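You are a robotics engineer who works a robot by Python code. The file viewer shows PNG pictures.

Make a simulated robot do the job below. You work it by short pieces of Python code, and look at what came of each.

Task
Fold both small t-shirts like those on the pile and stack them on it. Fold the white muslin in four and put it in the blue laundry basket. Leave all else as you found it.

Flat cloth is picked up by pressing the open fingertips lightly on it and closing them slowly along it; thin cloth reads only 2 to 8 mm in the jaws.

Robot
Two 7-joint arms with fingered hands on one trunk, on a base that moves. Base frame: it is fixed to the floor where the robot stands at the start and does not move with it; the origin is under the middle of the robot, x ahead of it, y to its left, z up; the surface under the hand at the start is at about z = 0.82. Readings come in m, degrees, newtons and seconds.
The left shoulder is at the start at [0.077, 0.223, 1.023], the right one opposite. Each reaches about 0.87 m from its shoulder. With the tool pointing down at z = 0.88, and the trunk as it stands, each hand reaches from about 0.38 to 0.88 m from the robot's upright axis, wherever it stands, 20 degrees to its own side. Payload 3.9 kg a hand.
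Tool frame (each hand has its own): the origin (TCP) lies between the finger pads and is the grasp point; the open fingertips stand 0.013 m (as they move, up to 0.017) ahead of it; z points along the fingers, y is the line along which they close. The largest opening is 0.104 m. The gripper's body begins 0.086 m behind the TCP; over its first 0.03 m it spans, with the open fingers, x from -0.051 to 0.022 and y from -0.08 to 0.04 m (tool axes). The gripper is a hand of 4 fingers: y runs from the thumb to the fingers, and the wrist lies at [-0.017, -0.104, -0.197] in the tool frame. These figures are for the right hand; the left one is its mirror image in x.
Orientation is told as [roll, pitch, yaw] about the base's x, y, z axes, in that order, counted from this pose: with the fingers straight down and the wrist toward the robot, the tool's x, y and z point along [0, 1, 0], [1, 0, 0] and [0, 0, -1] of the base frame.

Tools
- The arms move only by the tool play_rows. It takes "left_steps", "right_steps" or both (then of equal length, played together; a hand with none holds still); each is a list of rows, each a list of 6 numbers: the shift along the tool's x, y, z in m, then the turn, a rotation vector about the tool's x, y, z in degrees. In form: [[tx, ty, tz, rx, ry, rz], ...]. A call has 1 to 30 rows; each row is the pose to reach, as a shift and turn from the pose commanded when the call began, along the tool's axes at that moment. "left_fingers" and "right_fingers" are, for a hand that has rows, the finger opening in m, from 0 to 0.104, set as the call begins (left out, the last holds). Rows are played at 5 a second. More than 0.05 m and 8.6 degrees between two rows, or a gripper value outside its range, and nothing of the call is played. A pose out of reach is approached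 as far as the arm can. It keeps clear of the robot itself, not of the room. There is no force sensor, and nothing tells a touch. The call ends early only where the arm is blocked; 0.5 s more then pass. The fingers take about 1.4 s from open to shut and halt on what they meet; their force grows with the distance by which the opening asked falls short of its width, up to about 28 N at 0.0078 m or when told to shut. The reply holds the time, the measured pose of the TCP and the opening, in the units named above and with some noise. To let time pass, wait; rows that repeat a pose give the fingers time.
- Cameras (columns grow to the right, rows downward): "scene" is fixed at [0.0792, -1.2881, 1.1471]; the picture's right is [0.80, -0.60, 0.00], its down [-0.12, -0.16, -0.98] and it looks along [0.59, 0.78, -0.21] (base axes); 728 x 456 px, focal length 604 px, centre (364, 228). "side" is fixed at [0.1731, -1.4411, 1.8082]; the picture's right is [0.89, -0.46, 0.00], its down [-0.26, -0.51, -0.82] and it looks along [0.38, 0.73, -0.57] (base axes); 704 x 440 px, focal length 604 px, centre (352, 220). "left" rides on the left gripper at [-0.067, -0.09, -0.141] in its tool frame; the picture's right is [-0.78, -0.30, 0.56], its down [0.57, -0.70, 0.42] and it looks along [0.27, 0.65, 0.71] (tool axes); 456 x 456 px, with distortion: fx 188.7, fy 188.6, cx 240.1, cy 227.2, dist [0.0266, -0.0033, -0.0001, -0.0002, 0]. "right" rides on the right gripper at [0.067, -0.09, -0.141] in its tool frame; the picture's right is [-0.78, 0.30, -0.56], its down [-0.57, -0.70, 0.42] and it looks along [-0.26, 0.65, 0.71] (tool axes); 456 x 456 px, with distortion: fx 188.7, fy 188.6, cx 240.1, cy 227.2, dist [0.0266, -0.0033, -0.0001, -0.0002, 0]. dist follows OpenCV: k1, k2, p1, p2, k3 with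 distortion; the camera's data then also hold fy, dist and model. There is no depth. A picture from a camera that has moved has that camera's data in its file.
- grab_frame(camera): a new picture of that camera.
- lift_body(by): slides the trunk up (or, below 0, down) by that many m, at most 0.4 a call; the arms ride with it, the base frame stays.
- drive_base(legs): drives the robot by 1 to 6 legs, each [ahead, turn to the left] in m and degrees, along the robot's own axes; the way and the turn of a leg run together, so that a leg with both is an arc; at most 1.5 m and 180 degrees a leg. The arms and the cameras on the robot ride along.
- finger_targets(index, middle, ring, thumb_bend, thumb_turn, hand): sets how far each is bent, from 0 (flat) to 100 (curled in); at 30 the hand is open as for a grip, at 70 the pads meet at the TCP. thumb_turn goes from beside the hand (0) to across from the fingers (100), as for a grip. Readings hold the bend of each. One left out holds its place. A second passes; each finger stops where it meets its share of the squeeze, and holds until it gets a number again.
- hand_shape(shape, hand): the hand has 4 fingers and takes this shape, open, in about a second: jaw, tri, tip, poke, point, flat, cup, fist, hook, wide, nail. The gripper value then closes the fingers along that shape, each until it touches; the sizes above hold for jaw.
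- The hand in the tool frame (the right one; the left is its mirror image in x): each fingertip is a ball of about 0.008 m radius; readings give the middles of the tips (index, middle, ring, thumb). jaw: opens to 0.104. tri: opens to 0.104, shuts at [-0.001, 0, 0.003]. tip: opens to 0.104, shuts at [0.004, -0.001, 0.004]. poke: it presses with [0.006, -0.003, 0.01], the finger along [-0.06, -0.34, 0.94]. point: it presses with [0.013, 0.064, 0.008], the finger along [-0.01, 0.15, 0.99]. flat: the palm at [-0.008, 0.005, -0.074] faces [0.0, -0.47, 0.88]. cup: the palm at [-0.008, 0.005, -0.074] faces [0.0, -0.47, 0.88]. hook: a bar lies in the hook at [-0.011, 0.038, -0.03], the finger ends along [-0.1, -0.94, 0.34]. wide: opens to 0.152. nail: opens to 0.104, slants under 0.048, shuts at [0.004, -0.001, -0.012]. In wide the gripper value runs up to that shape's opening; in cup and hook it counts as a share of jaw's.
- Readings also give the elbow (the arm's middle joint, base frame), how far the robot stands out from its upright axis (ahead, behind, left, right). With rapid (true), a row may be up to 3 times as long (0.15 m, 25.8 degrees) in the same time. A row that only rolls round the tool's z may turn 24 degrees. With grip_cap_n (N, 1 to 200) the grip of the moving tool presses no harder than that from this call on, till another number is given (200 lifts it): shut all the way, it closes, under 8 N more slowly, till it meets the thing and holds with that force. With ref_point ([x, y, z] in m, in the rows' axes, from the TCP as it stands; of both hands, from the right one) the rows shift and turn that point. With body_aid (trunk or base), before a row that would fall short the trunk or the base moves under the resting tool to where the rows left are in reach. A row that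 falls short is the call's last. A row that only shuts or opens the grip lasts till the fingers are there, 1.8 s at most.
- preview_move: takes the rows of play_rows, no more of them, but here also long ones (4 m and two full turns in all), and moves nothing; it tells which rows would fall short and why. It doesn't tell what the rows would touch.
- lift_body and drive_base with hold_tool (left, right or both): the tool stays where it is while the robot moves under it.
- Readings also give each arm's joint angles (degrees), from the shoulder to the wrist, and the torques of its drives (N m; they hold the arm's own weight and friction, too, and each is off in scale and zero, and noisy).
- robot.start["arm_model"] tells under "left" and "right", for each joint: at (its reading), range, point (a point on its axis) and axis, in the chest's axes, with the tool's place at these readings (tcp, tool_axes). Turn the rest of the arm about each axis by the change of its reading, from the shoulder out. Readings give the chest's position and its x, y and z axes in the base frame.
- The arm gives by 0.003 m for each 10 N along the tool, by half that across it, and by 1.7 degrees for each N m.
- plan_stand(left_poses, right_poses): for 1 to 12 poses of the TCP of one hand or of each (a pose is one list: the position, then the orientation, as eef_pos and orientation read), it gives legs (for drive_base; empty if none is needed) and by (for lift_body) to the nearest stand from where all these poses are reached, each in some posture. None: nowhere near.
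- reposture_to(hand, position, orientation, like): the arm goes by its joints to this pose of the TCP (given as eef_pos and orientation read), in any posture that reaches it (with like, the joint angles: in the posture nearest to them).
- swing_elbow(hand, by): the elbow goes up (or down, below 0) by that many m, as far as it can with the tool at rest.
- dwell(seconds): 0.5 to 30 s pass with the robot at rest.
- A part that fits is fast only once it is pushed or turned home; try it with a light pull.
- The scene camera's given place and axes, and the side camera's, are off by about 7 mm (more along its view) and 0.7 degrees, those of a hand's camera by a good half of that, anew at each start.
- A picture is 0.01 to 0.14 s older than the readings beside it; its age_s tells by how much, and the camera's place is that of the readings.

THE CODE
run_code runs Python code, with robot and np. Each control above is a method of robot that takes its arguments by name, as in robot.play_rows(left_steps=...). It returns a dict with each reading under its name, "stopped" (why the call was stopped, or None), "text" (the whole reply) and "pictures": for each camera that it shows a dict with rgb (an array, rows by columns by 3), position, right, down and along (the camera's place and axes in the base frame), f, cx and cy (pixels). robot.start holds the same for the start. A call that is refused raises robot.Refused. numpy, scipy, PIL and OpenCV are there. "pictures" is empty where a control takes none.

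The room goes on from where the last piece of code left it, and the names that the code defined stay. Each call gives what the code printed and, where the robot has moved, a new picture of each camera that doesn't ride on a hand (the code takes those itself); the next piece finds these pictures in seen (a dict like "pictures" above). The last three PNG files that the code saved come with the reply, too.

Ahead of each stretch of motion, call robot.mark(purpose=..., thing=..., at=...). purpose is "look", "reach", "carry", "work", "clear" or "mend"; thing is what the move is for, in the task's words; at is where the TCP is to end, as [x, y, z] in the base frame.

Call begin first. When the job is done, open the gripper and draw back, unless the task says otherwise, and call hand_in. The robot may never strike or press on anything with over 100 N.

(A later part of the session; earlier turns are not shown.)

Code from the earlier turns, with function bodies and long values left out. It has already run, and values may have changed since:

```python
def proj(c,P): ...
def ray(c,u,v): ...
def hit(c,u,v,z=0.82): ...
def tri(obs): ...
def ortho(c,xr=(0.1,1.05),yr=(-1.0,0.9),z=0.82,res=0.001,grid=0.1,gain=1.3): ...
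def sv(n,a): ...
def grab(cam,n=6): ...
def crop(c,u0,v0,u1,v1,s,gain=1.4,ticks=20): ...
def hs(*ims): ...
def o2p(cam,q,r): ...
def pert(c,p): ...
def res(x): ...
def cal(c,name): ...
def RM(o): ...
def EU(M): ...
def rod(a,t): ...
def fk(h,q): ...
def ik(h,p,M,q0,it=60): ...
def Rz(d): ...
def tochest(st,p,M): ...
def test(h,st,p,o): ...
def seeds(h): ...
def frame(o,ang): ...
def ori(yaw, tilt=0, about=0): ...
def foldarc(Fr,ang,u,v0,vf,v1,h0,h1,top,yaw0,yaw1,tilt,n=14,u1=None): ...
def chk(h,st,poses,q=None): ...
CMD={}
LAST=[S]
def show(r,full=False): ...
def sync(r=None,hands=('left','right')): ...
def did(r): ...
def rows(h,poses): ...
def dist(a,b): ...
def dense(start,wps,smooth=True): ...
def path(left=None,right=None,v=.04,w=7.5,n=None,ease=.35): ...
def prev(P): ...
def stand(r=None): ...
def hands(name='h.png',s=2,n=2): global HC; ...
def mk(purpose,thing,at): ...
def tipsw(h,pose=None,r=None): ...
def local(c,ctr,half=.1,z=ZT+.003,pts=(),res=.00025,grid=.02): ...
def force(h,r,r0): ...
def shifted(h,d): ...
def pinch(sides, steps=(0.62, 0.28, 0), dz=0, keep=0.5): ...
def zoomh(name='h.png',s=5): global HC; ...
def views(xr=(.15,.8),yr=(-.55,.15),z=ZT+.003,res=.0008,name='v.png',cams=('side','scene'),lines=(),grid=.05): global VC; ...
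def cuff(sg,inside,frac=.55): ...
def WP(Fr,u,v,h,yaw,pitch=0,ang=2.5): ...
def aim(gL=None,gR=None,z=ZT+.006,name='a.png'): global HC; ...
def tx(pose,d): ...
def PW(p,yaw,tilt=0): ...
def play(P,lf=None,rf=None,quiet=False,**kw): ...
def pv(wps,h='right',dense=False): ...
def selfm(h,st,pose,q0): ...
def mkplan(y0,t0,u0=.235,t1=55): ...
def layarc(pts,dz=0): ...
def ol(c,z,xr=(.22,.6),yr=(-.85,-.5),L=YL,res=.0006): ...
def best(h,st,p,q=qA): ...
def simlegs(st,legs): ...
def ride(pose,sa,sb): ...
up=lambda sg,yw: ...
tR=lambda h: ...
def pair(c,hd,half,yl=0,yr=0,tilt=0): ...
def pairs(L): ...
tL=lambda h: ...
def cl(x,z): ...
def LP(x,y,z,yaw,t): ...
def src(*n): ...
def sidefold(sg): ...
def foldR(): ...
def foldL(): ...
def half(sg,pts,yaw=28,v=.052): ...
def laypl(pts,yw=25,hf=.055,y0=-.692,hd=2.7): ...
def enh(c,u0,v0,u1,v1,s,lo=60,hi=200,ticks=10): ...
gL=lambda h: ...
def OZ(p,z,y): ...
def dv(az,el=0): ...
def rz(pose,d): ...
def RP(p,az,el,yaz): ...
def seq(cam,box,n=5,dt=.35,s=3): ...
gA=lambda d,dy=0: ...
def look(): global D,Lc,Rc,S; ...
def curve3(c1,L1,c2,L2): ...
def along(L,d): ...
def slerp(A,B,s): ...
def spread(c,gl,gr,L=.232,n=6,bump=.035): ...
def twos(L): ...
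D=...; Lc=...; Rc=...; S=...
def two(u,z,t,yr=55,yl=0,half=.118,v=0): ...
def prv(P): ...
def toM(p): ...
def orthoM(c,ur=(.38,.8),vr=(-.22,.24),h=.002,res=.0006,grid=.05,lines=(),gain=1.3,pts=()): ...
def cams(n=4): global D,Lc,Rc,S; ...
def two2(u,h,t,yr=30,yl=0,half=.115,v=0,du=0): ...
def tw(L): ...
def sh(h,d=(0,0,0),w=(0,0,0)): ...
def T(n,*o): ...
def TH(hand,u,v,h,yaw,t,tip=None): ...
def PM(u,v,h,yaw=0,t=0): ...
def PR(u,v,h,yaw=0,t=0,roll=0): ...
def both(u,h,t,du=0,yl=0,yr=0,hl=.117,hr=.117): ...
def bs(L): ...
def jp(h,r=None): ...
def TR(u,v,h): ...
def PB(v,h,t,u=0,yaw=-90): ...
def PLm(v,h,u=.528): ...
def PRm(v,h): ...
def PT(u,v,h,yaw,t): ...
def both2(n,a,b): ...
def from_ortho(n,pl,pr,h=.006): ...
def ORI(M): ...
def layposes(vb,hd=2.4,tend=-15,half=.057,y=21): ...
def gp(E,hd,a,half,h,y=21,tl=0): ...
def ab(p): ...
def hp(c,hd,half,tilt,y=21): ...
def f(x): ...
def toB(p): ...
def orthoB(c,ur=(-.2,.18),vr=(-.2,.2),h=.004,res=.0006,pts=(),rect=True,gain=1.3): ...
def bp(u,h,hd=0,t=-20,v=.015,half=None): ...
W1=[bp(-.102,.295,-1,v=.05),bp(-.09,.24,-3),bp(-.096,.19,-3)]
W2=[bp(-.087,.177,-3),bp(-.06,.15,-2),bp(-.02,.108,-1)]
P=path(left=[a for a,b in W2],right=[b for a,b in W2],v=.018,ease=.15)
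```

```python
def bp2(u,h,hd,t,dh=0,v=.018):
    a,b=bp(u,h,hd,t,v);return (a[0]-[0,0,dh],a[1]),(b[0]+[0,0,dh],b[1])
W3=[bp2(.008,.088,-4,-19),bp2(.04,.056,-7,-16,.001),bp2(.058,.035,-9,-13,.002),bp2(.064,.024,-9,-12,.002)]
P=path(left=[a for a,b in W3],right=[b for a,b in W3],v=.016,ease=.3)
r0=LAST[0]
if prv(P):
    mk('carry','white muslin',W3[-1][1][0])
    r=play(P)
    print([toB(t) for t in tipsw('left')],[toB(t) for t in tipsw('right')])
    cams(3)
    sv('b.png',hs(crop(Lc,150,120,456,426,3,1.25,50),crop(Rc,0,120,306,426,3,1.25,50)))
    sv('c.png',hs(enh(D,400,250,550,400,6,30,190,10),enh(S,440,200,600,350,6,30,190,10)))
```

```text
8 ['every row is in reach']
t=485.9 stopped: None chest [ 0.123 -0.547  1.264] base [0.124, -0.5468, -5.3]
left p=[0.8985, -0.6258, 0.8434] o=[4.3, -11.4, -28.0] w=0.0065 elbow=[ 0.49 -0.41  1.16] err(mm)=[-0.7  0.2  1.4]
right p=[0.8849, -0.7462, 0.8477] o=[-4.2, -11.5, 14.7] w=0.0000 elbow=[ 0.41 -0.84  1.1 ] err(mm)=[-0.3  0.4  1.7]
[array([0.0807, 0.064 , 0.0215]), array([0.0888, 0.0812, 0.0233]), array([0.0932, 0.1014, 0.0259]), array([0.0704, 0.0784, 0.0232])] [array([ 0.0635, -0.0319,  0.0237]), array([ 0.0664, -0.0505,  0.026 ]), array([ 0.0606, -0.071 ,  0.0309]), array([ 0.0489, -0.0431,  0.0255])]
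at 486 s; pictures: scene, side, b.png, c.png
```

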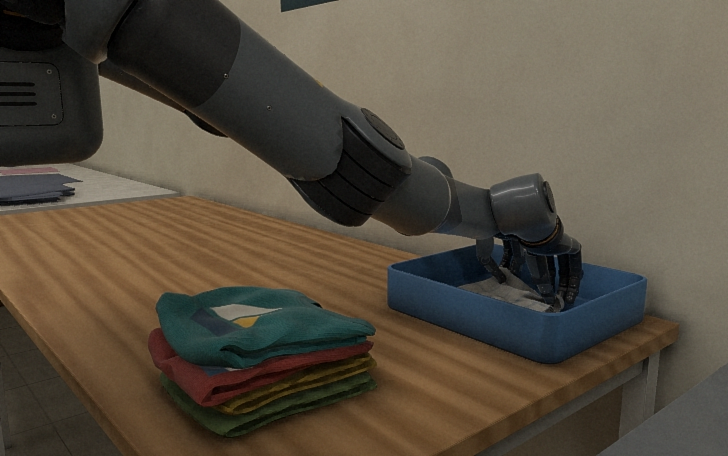

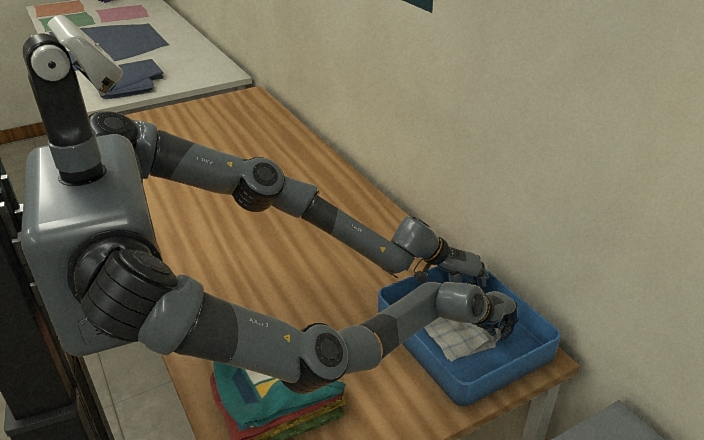

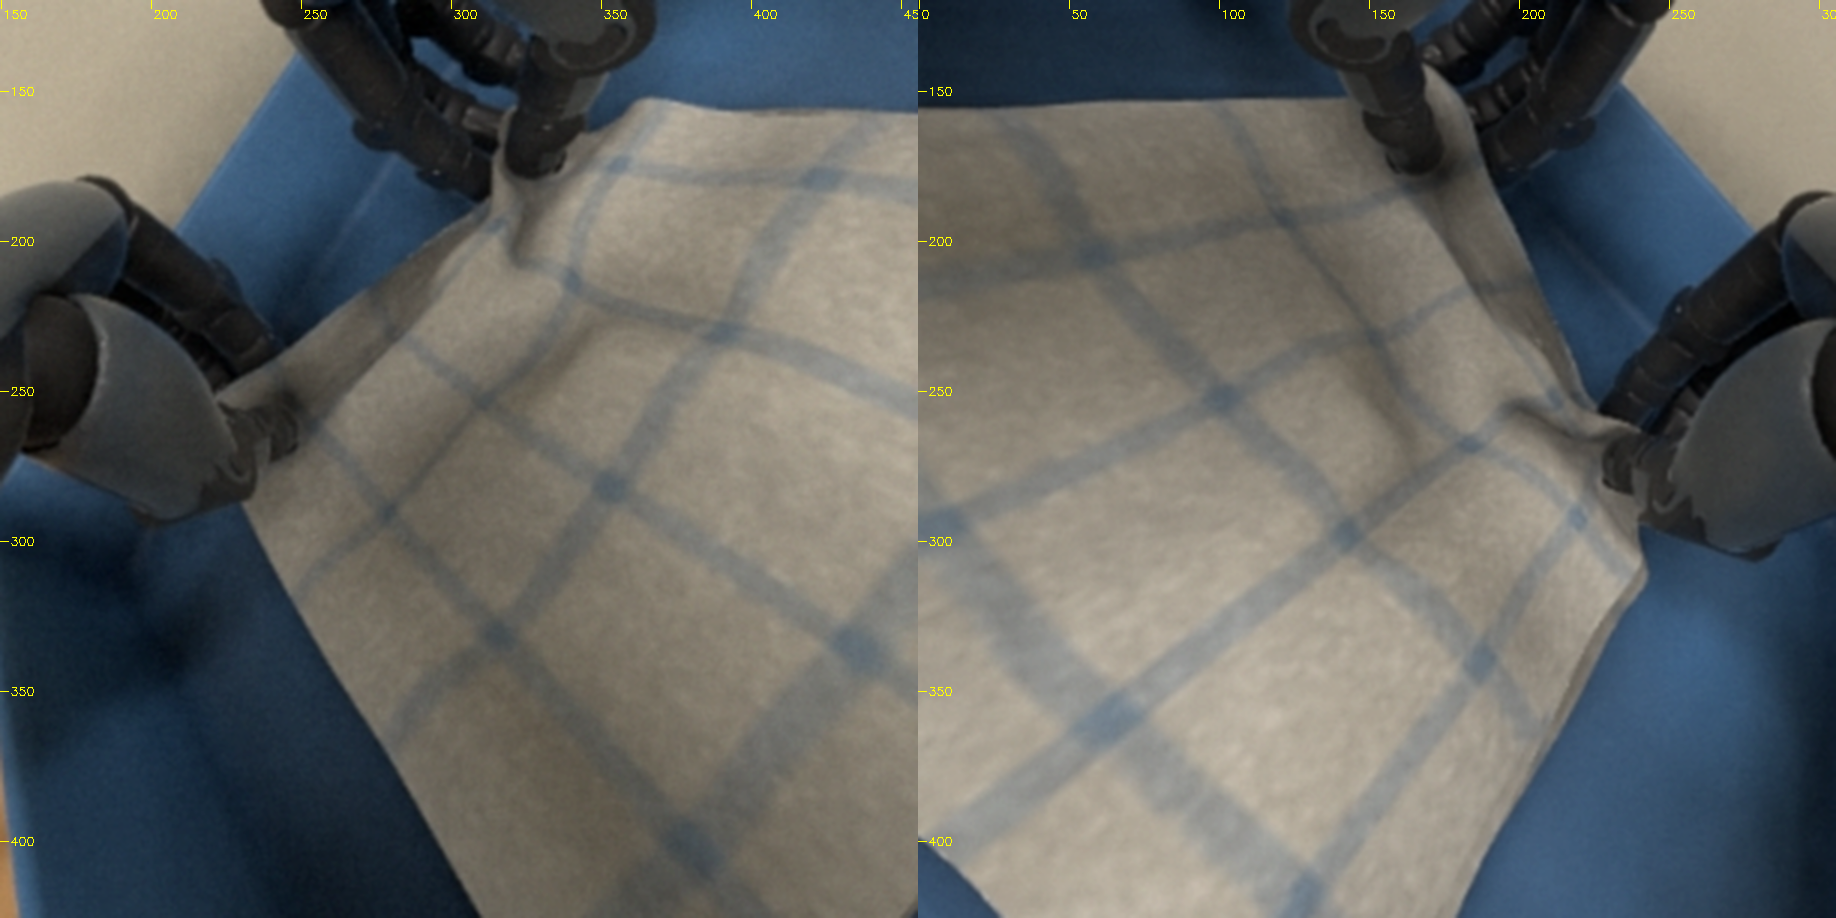

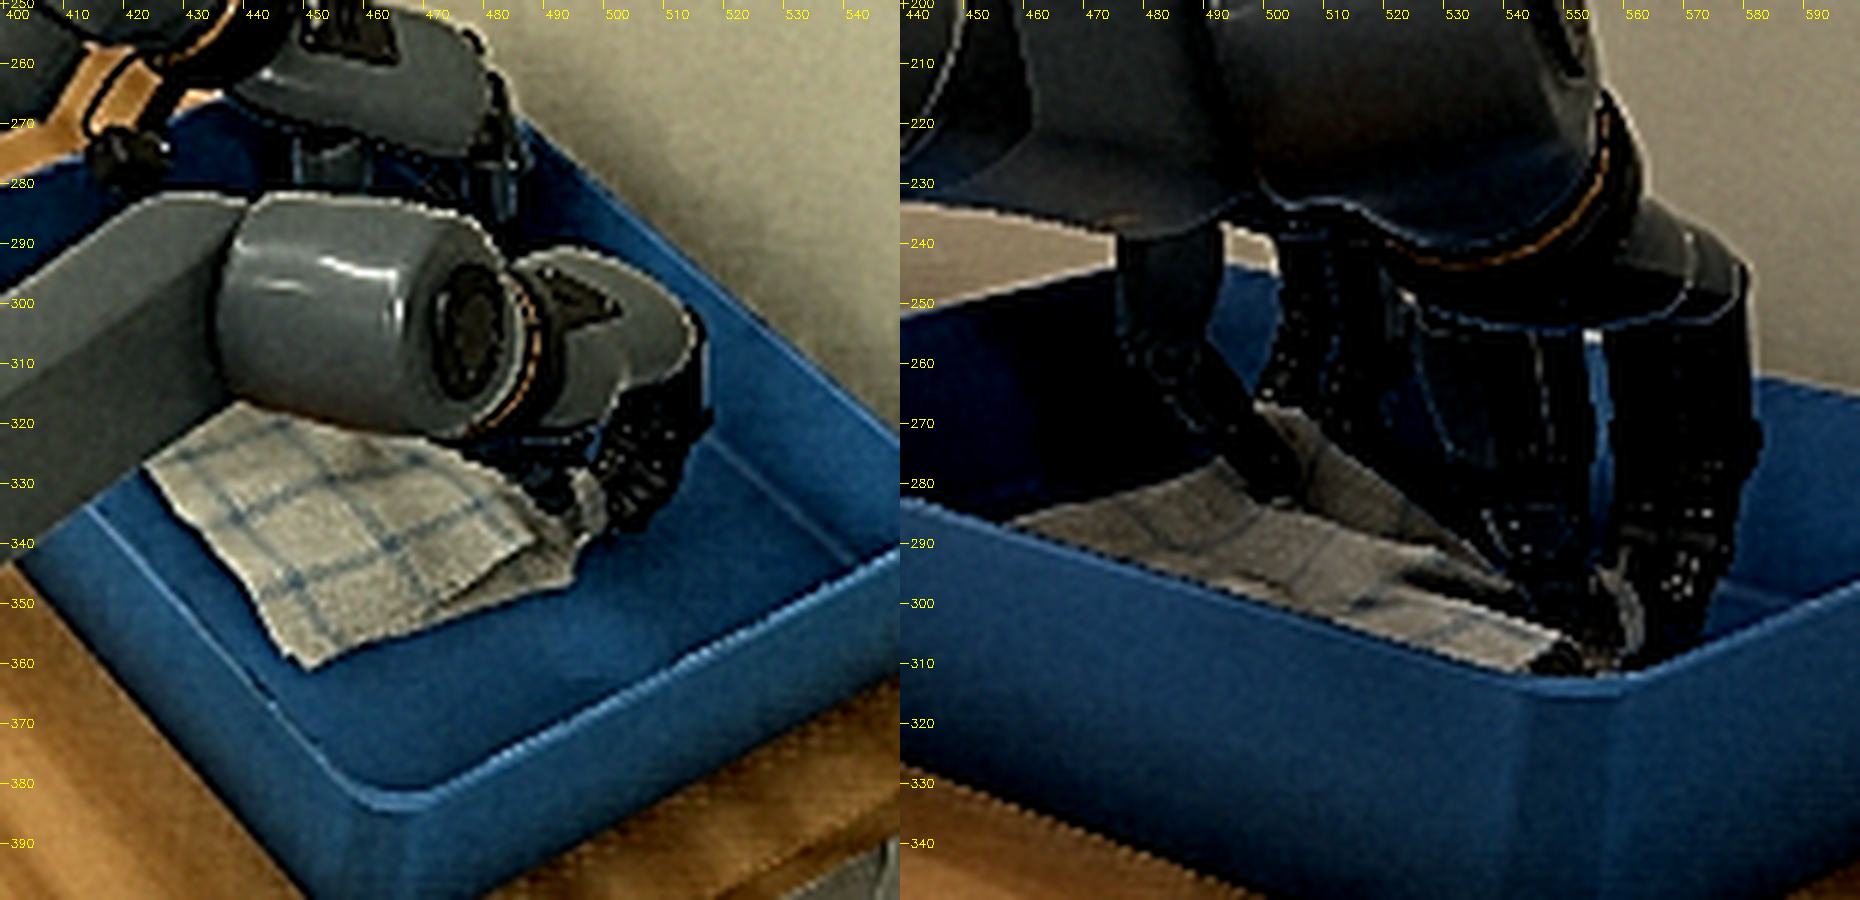

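```python
ub=Rz(2.4)@[1,0,0];vb=Rz(2.4)@[0,1,0]
def shB(h,u=0,v=0,z=0): p,M=CMD[h];return (p+u*ub+v*vb+[0,0,z],M)
P=path(left=[shB('left',.001,0,-.001)],right=[shB('right',.013,-.001,-.003)],n=2)
if prv(P):
    mk('carry','white muslin',P['right'][-1][0])
    r=play(P)
    cams(3)
    sv('b.png',hs(crop(Lc,150,120,456,426,3,1.25,50),crop(Rc,0,120,306,426,3,1.25,50)))
    sv('c.png',hs(enh(D,420,280,540,380,8,30,190,10),enh(S,470,240,590,330,7,10,170,10)))
```

```text
2 ['every row is in reach']
t=486.9 stopped: None chest [ 0.123 -0.546  1.264] base [0.124, -0.5468, -5.3]
left p=[0.8989, -0.6259, 0.8423] o=[4.4, -11.5, -28.0] w=0.0065 elbow=[ 0.48 -0.42  1.15] err(mm)=[-1.3  0.1  1.3]
right p=[0.8984, -0.7464, 0.847] o=[-4.3, -11.5, 14.7] w=0.0000 elbow=[ 0.43 -0.82  1.11] err(mm)=[0.2 0.7 4. ]
at 487 s; pictures: scene, side, b.png, c.png
```

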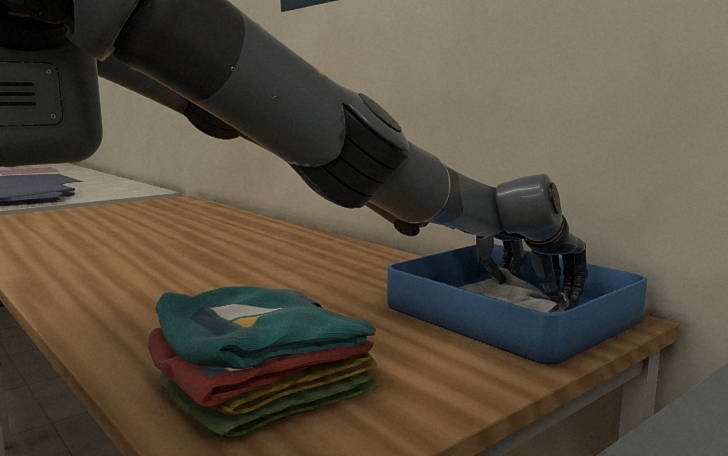

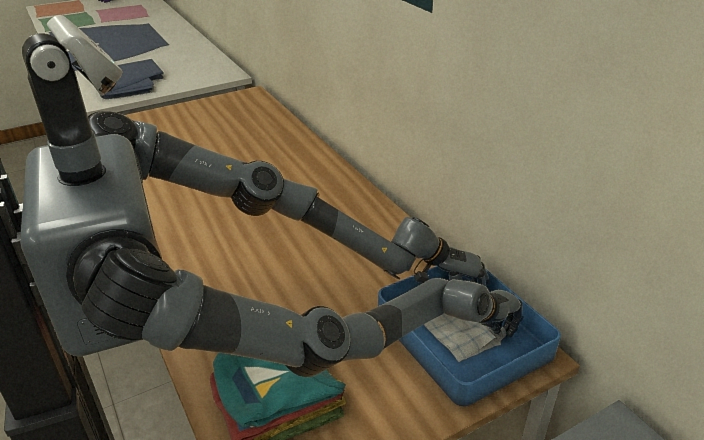

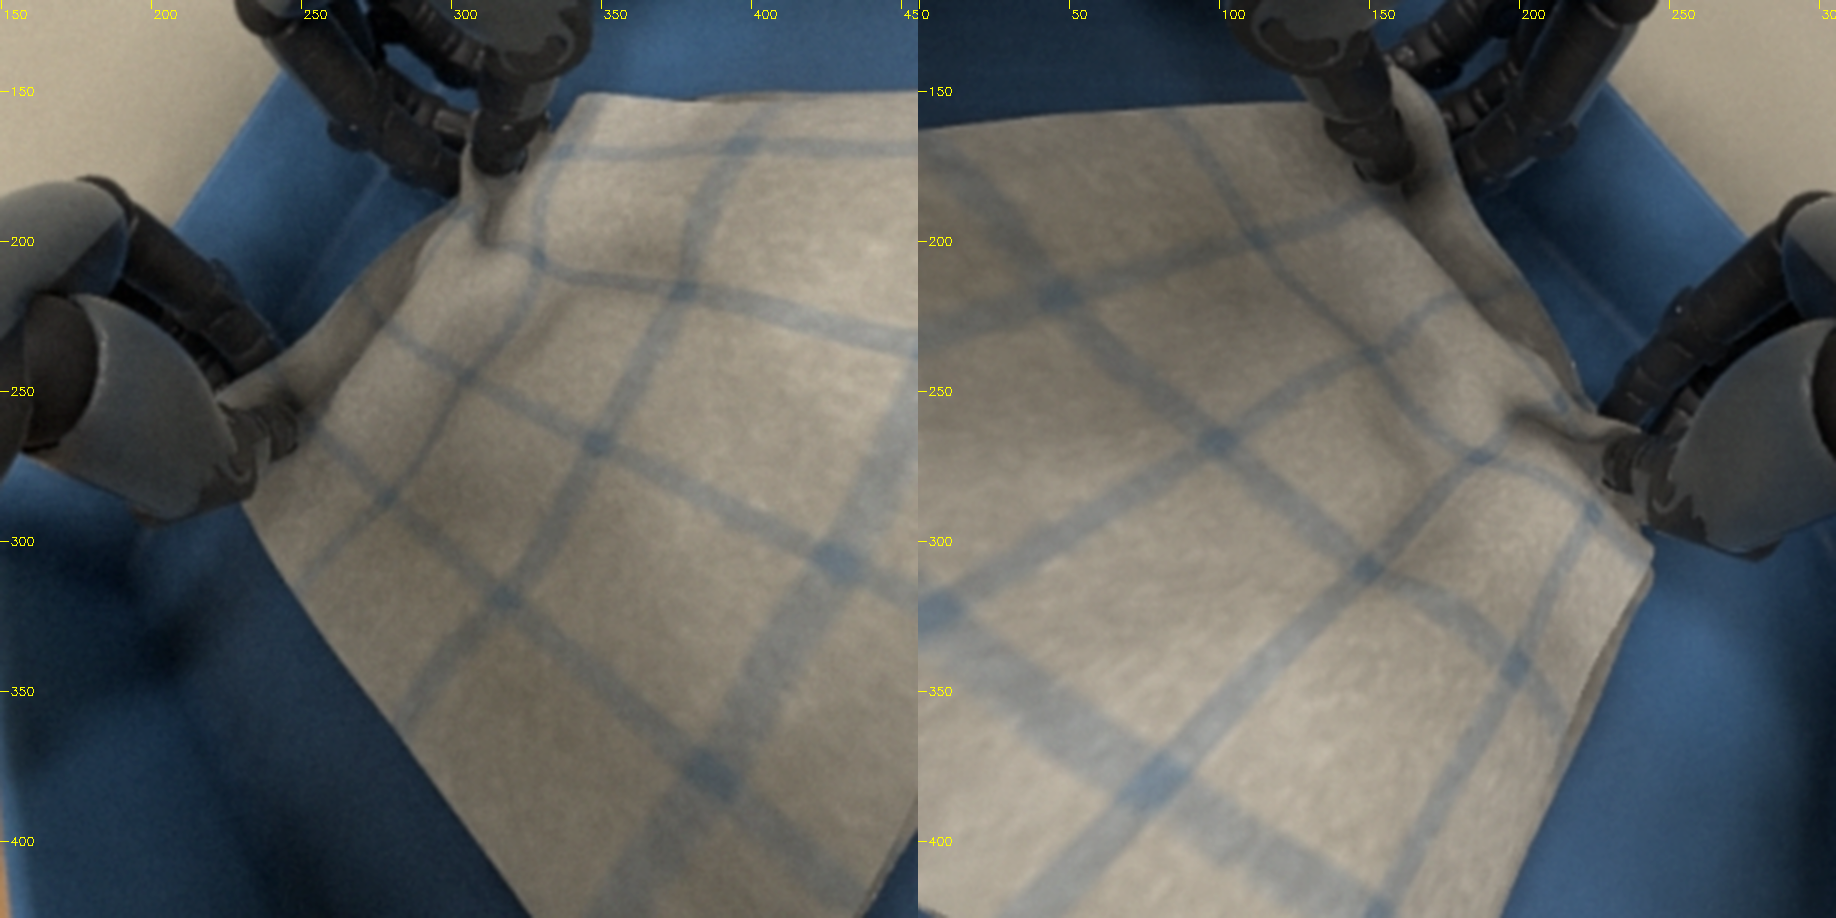

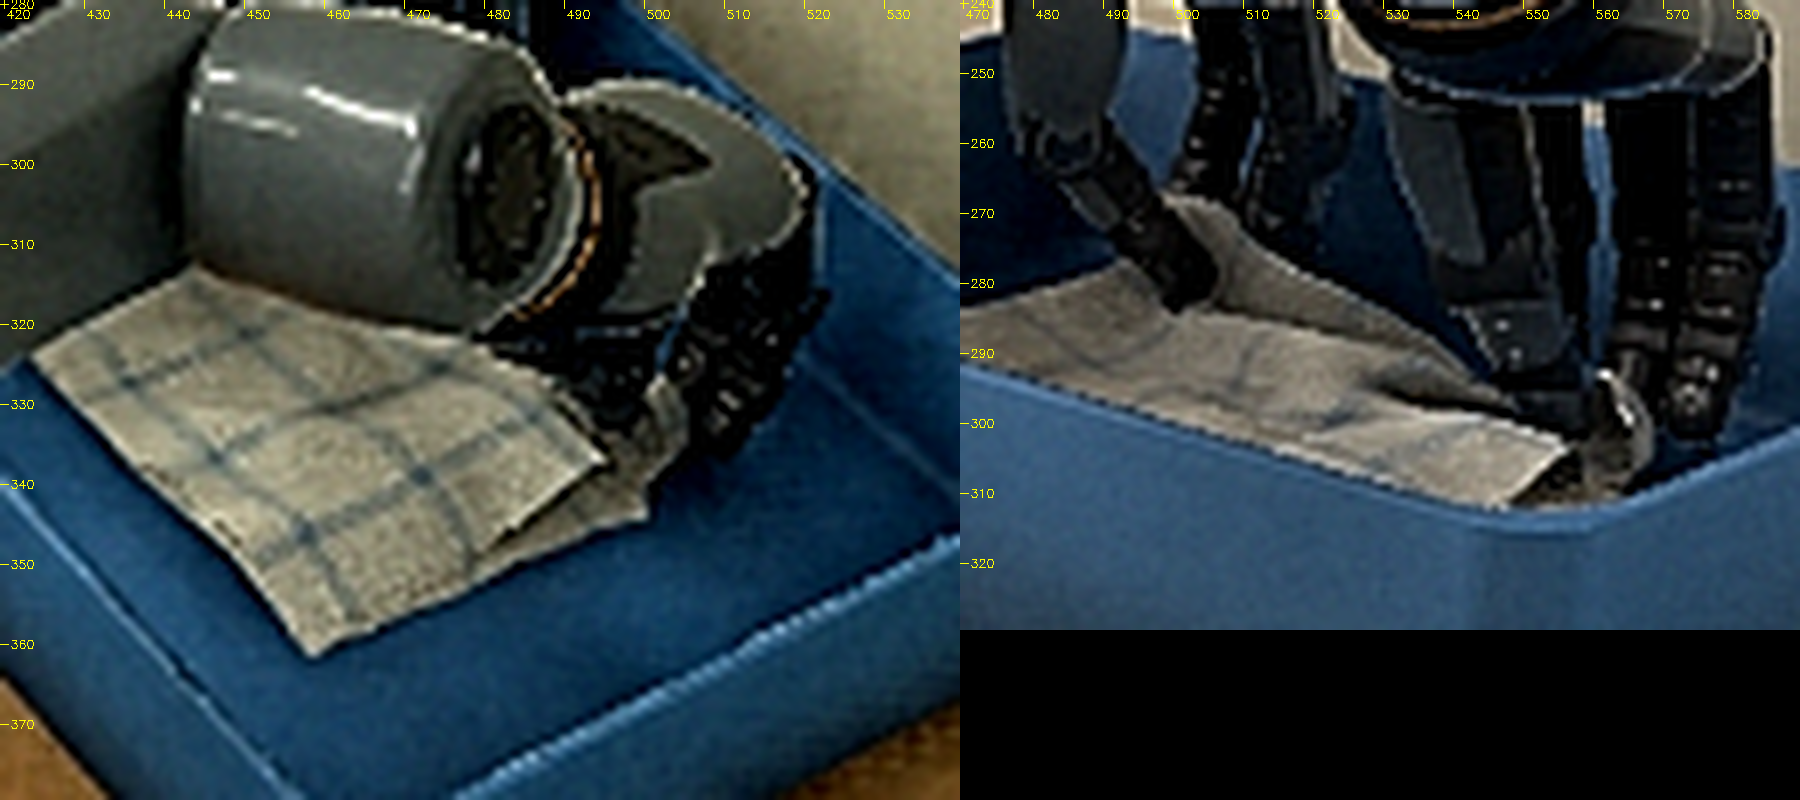

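```python
P=path(left=[shB('left',-.001,0,.005)],right=[shB('right',.007,0,.009)],n=2)
if prv(P):
    mk('clear','white muslin',P['right'][-1][0])
    r=play(P,lf=.028,rf=.032)
    print([toB(t) for t in tipsw('left')],[toB(t) for t in tipsw('right')])
    cams(3)
    sv('b.png',hs(crop(Lc,150,120,456,426,3,1.25,50),crop(Rc,0,120,306,426,3,1.25,50)))
    sv('c.png',hs(enh(D,420,280,540,380,8,30,190,10),enh(S,470,240,590,330,7,10,170,10)))
```

```text
2 ['every row is in reach']
t=488.5 stopped: None chest [ 0.124 -0.546  1.263] base [0.124, -0.5468, -5.3]
left p=[0.8989, -0.6247, 0.8466] o=[4.4, -11.4, -28.0] w=0.0291 elbow=[ 0.49 -0.4   1.16] err(mm)=[-0.3  1.3  0.6]
right p=[0.9054, -0.7466, 0.8527] o=[-4.3, -11.4, 14.7] w=0.0319 elbow=[ 0.43 -0.82  1.12] err(mm)=[0.2 0.2 0.7]
[array([0.0882, 0.0598, 0.0264]), array([0.0965, 0.078 , 0.0285]), array([0.1084, 0.0947, 0.0325]), array([0.0539, 0.0904, 0.019 ])] [array([ 0.0974, -0.029 ,  0.0316]), array([ 0.1005, -0.0489,  0.0343]), array([ 0.1042, -0.0691,  0.0399]), array([ 0.0509, -0.0478,  0.0249])]
at 488 s; pictures: scene, side, b.png, c.png
```

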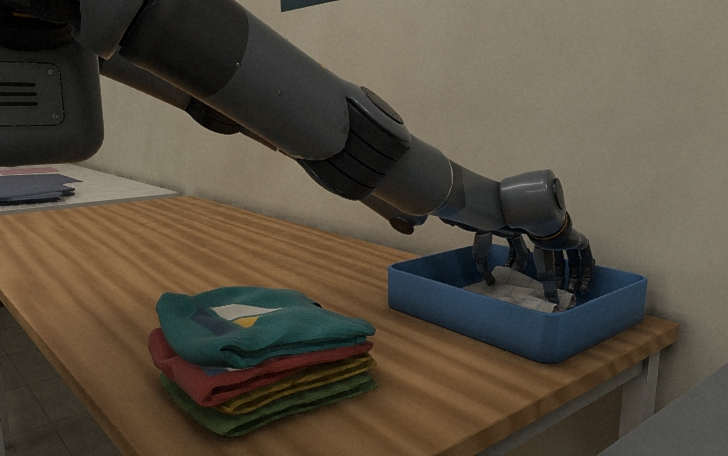

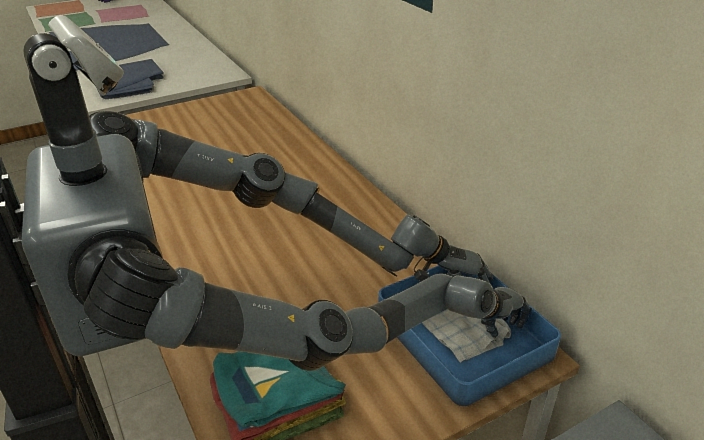

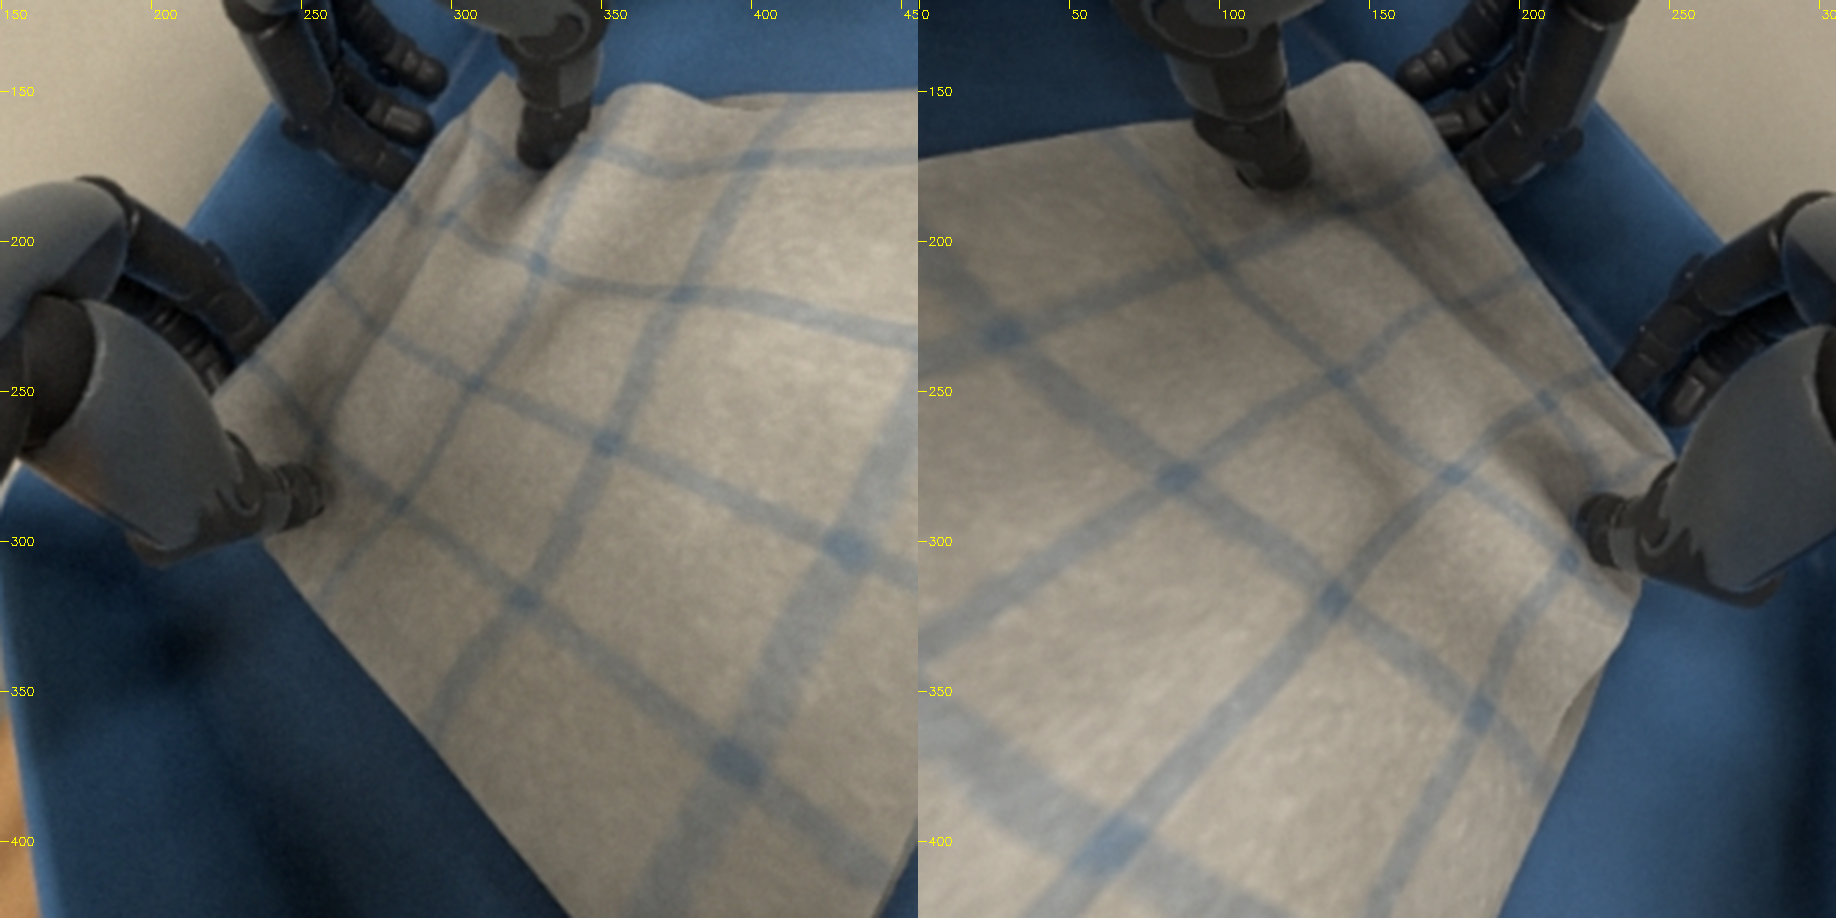

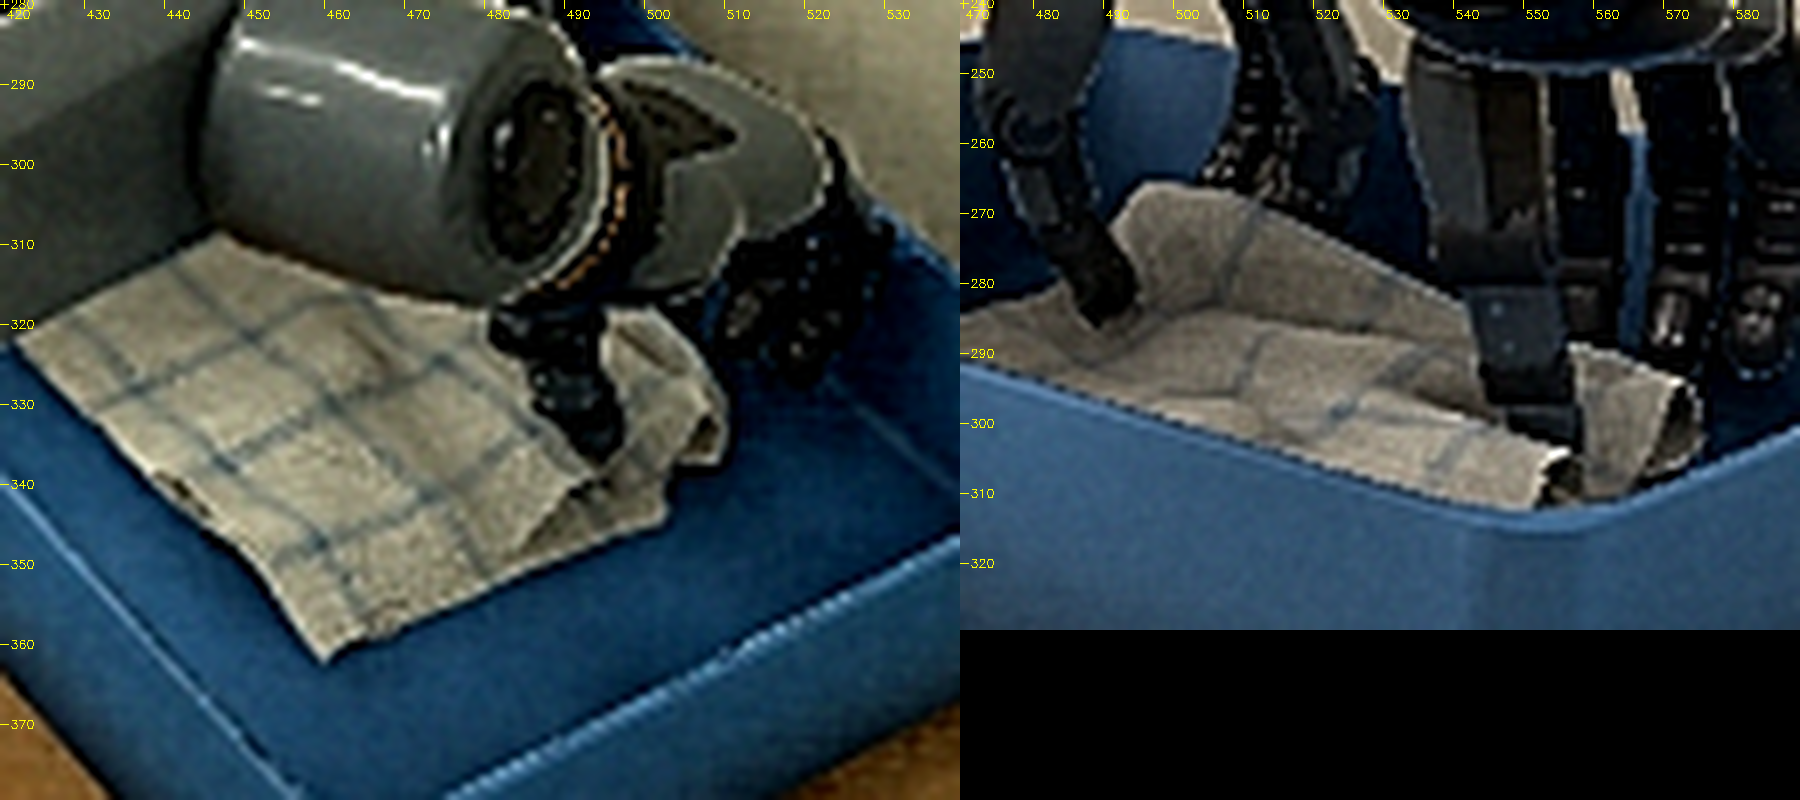

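```python
P=path(left=[shB('left',0,0,.035),shB('left',-.012,.005,.085)],right=[shB('right',0,0,.035),shB('right',-.012,-.005,.082)],v=.018)
if prv(P):
    mk('clear','white muslin',P['right'][-1][0])
    r=play(P)
    cams(4)
    sv('b.png',hs(crop(Lc,200,150,456,426,3.2,1.4,50),crop(Rc,0,150,256,426,3.2,1.4,50)))
    sv('c.png',hs(enh(D,420,280,540,380,8,30,190,10),enh(S,460,240,590,330,7,10,170,10)))
    sv('a.png',hs(orthoB(Lc,h=.014,res=.0006),orthoB(Rc,h=.014,res=.0006)))
```

```text
5 ['every row is in reach']
t=489.9 stopped: None chest [ 0.124 -0.546  1.264] base [0.124, -0.5468, -5.3]
left p=[0.8856, -0.6205, 0.9321] o=[4.4, -11.3, -28.0] w=0.0290 elbow=[ 0.52 -0.33  1.23] err(mm)=[-1.4  1.   1.1]
right p=[0.8932, -0.7516, 0.9353] o=[-4.4, -11.4, 14.6] w=0.0317 elbow=[ 0.42 -0.87  1.12] err(mm)=[-0.3  0.7  1.3]
at 490 s; pictures: scene, side, b.png, c.png, a.png
```

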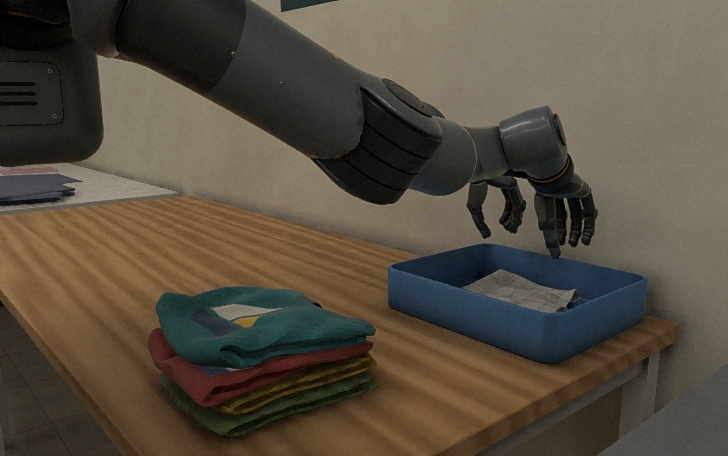

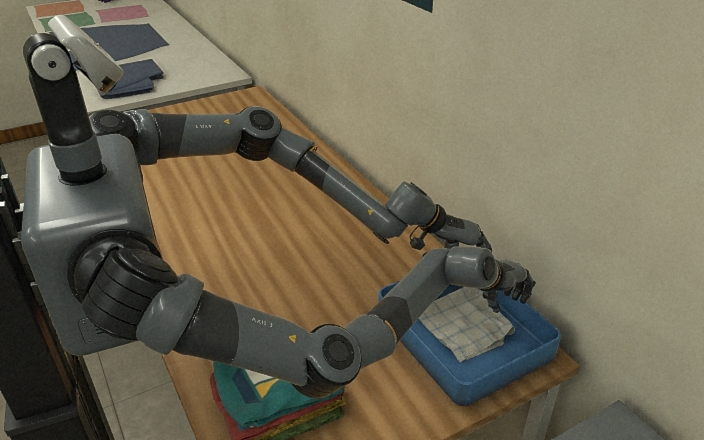

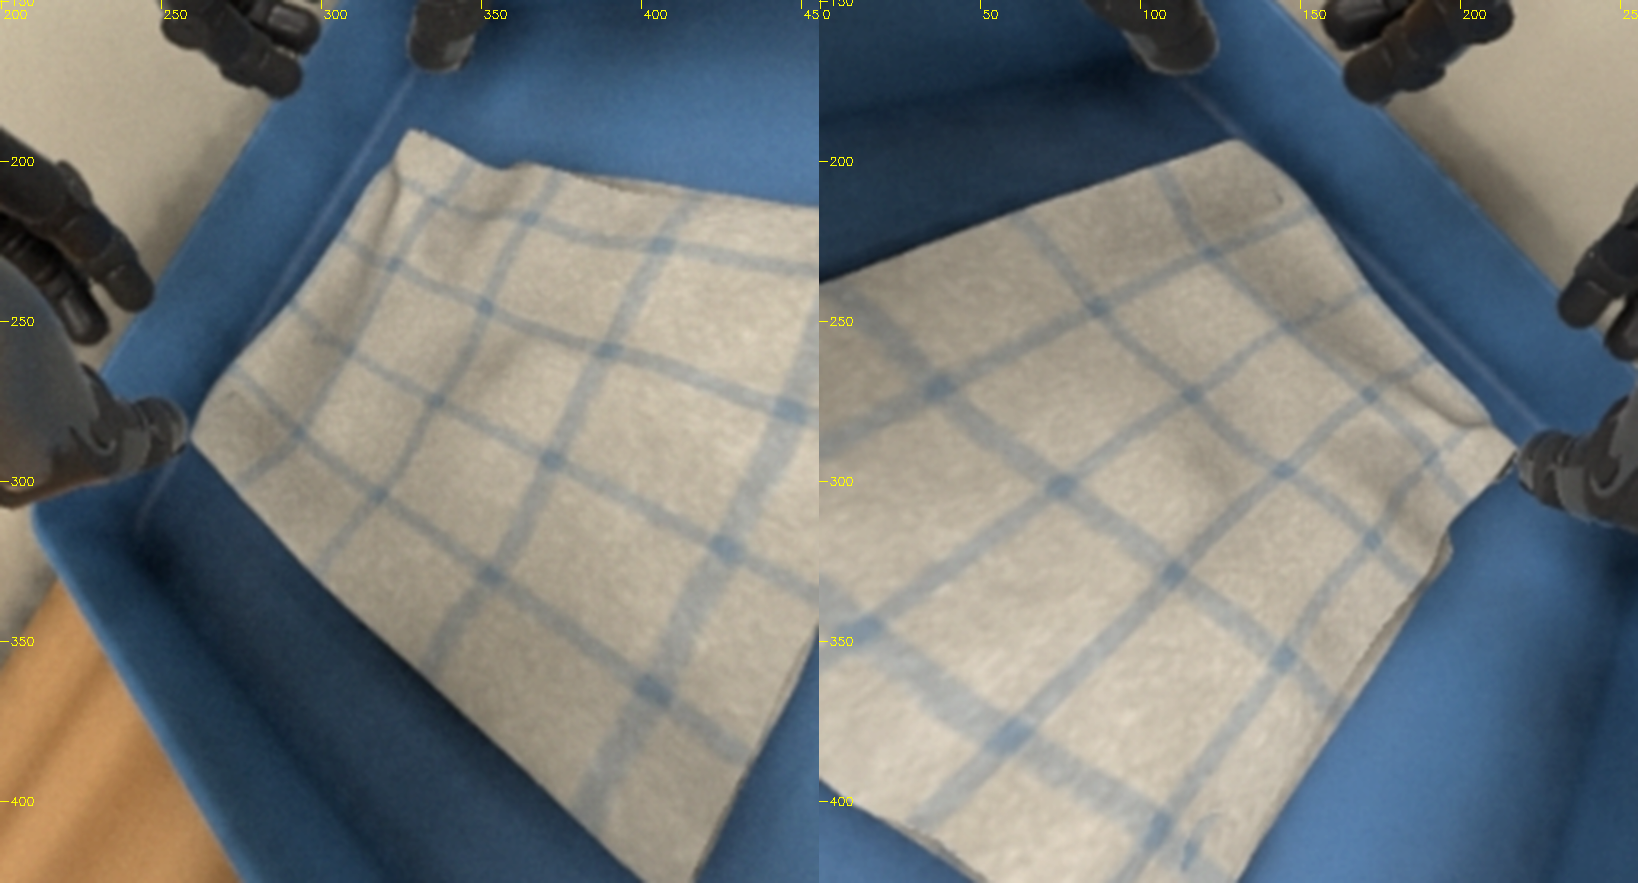

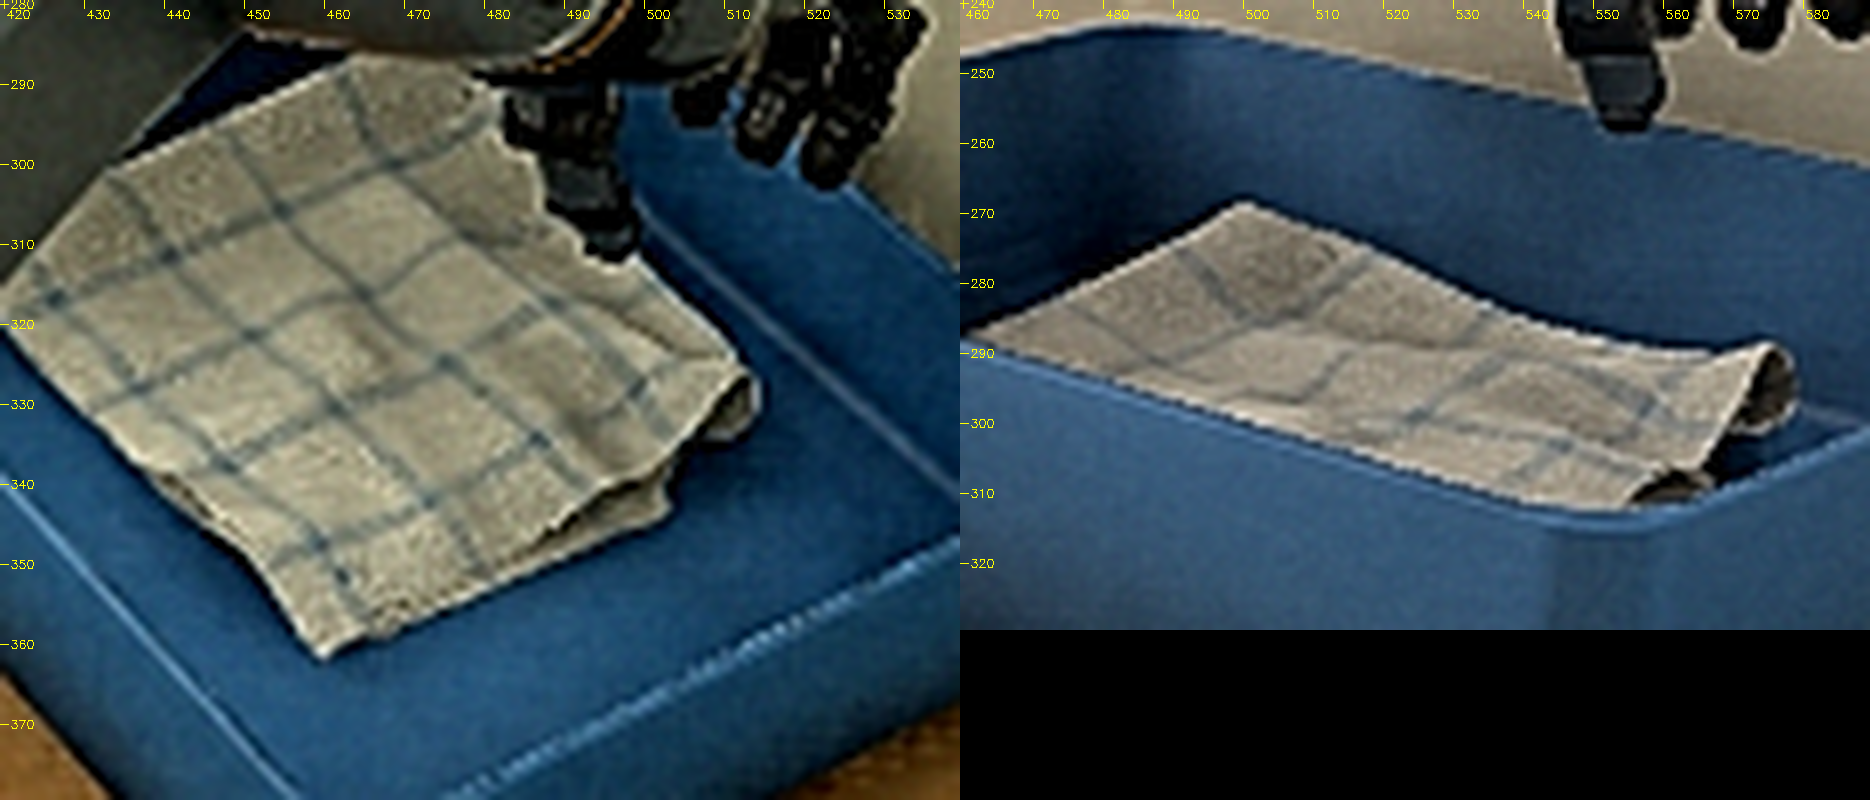

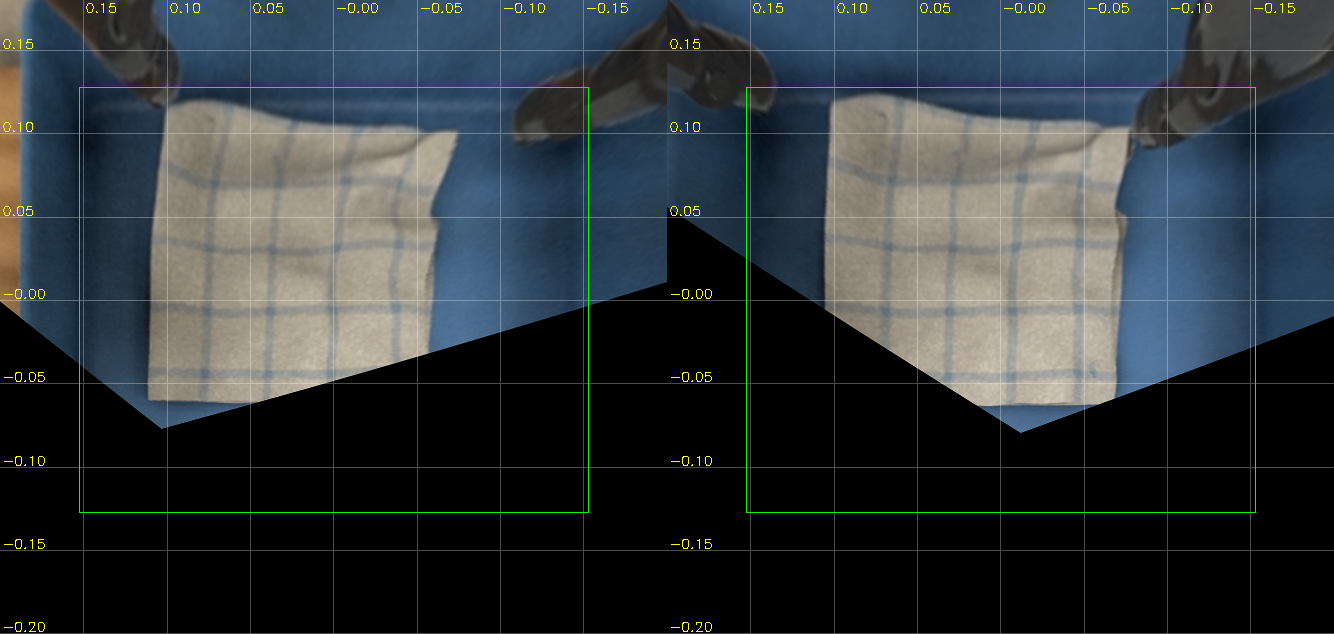

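```python
for nm,o in[('farL',[(S,500,268.5),(Lc,259,287),(Rc,130,193)]),('farR',[(S,575,289),(D,512.5,326.5),(Lc,329,190)]),('mid',[(S,523,298),(D,475,324.5),(Rc,145,297),(Lc,351,245)]),('kink',[(D,502.5,342),(Rc,197,322)]),('nearR',[(D,459.5,362),(Rc,112,456)])]:
    p,e=tri(o);print(nm,toB(p),np.round(np.array(e)*1e3,1))
print('floor line',toB(tri([(S,580,298),(D,523,326)])[0]))
sv('c.png',enh(D,440,300,530,375,14,20,180,10))
sv('b.png',hs(enh(Rc,100,250,230,456,5,30,200,20),enh(Lc,300,170,456,456,3.6,30,200,20)))
```

```text
farL [0.0962 0.0951 0.0373] [1.8 3.  4.5]
farR [ 0.0838 -0.0601  0.0376] [1.7 3.  3.7]
mid [ 0.0291 -0.0036  0.0214] [2.6 2.5 5.4 4. ]
kink [ 0.0488 -0.0734  0.0194] [2. 2.]
nearR [-0.0599 -0.0686  0.0142] [1.4 1.4]
floor line [ 0.131  -0.0477  0.0094]
at 490 s; pictures: c.png, b.png
```

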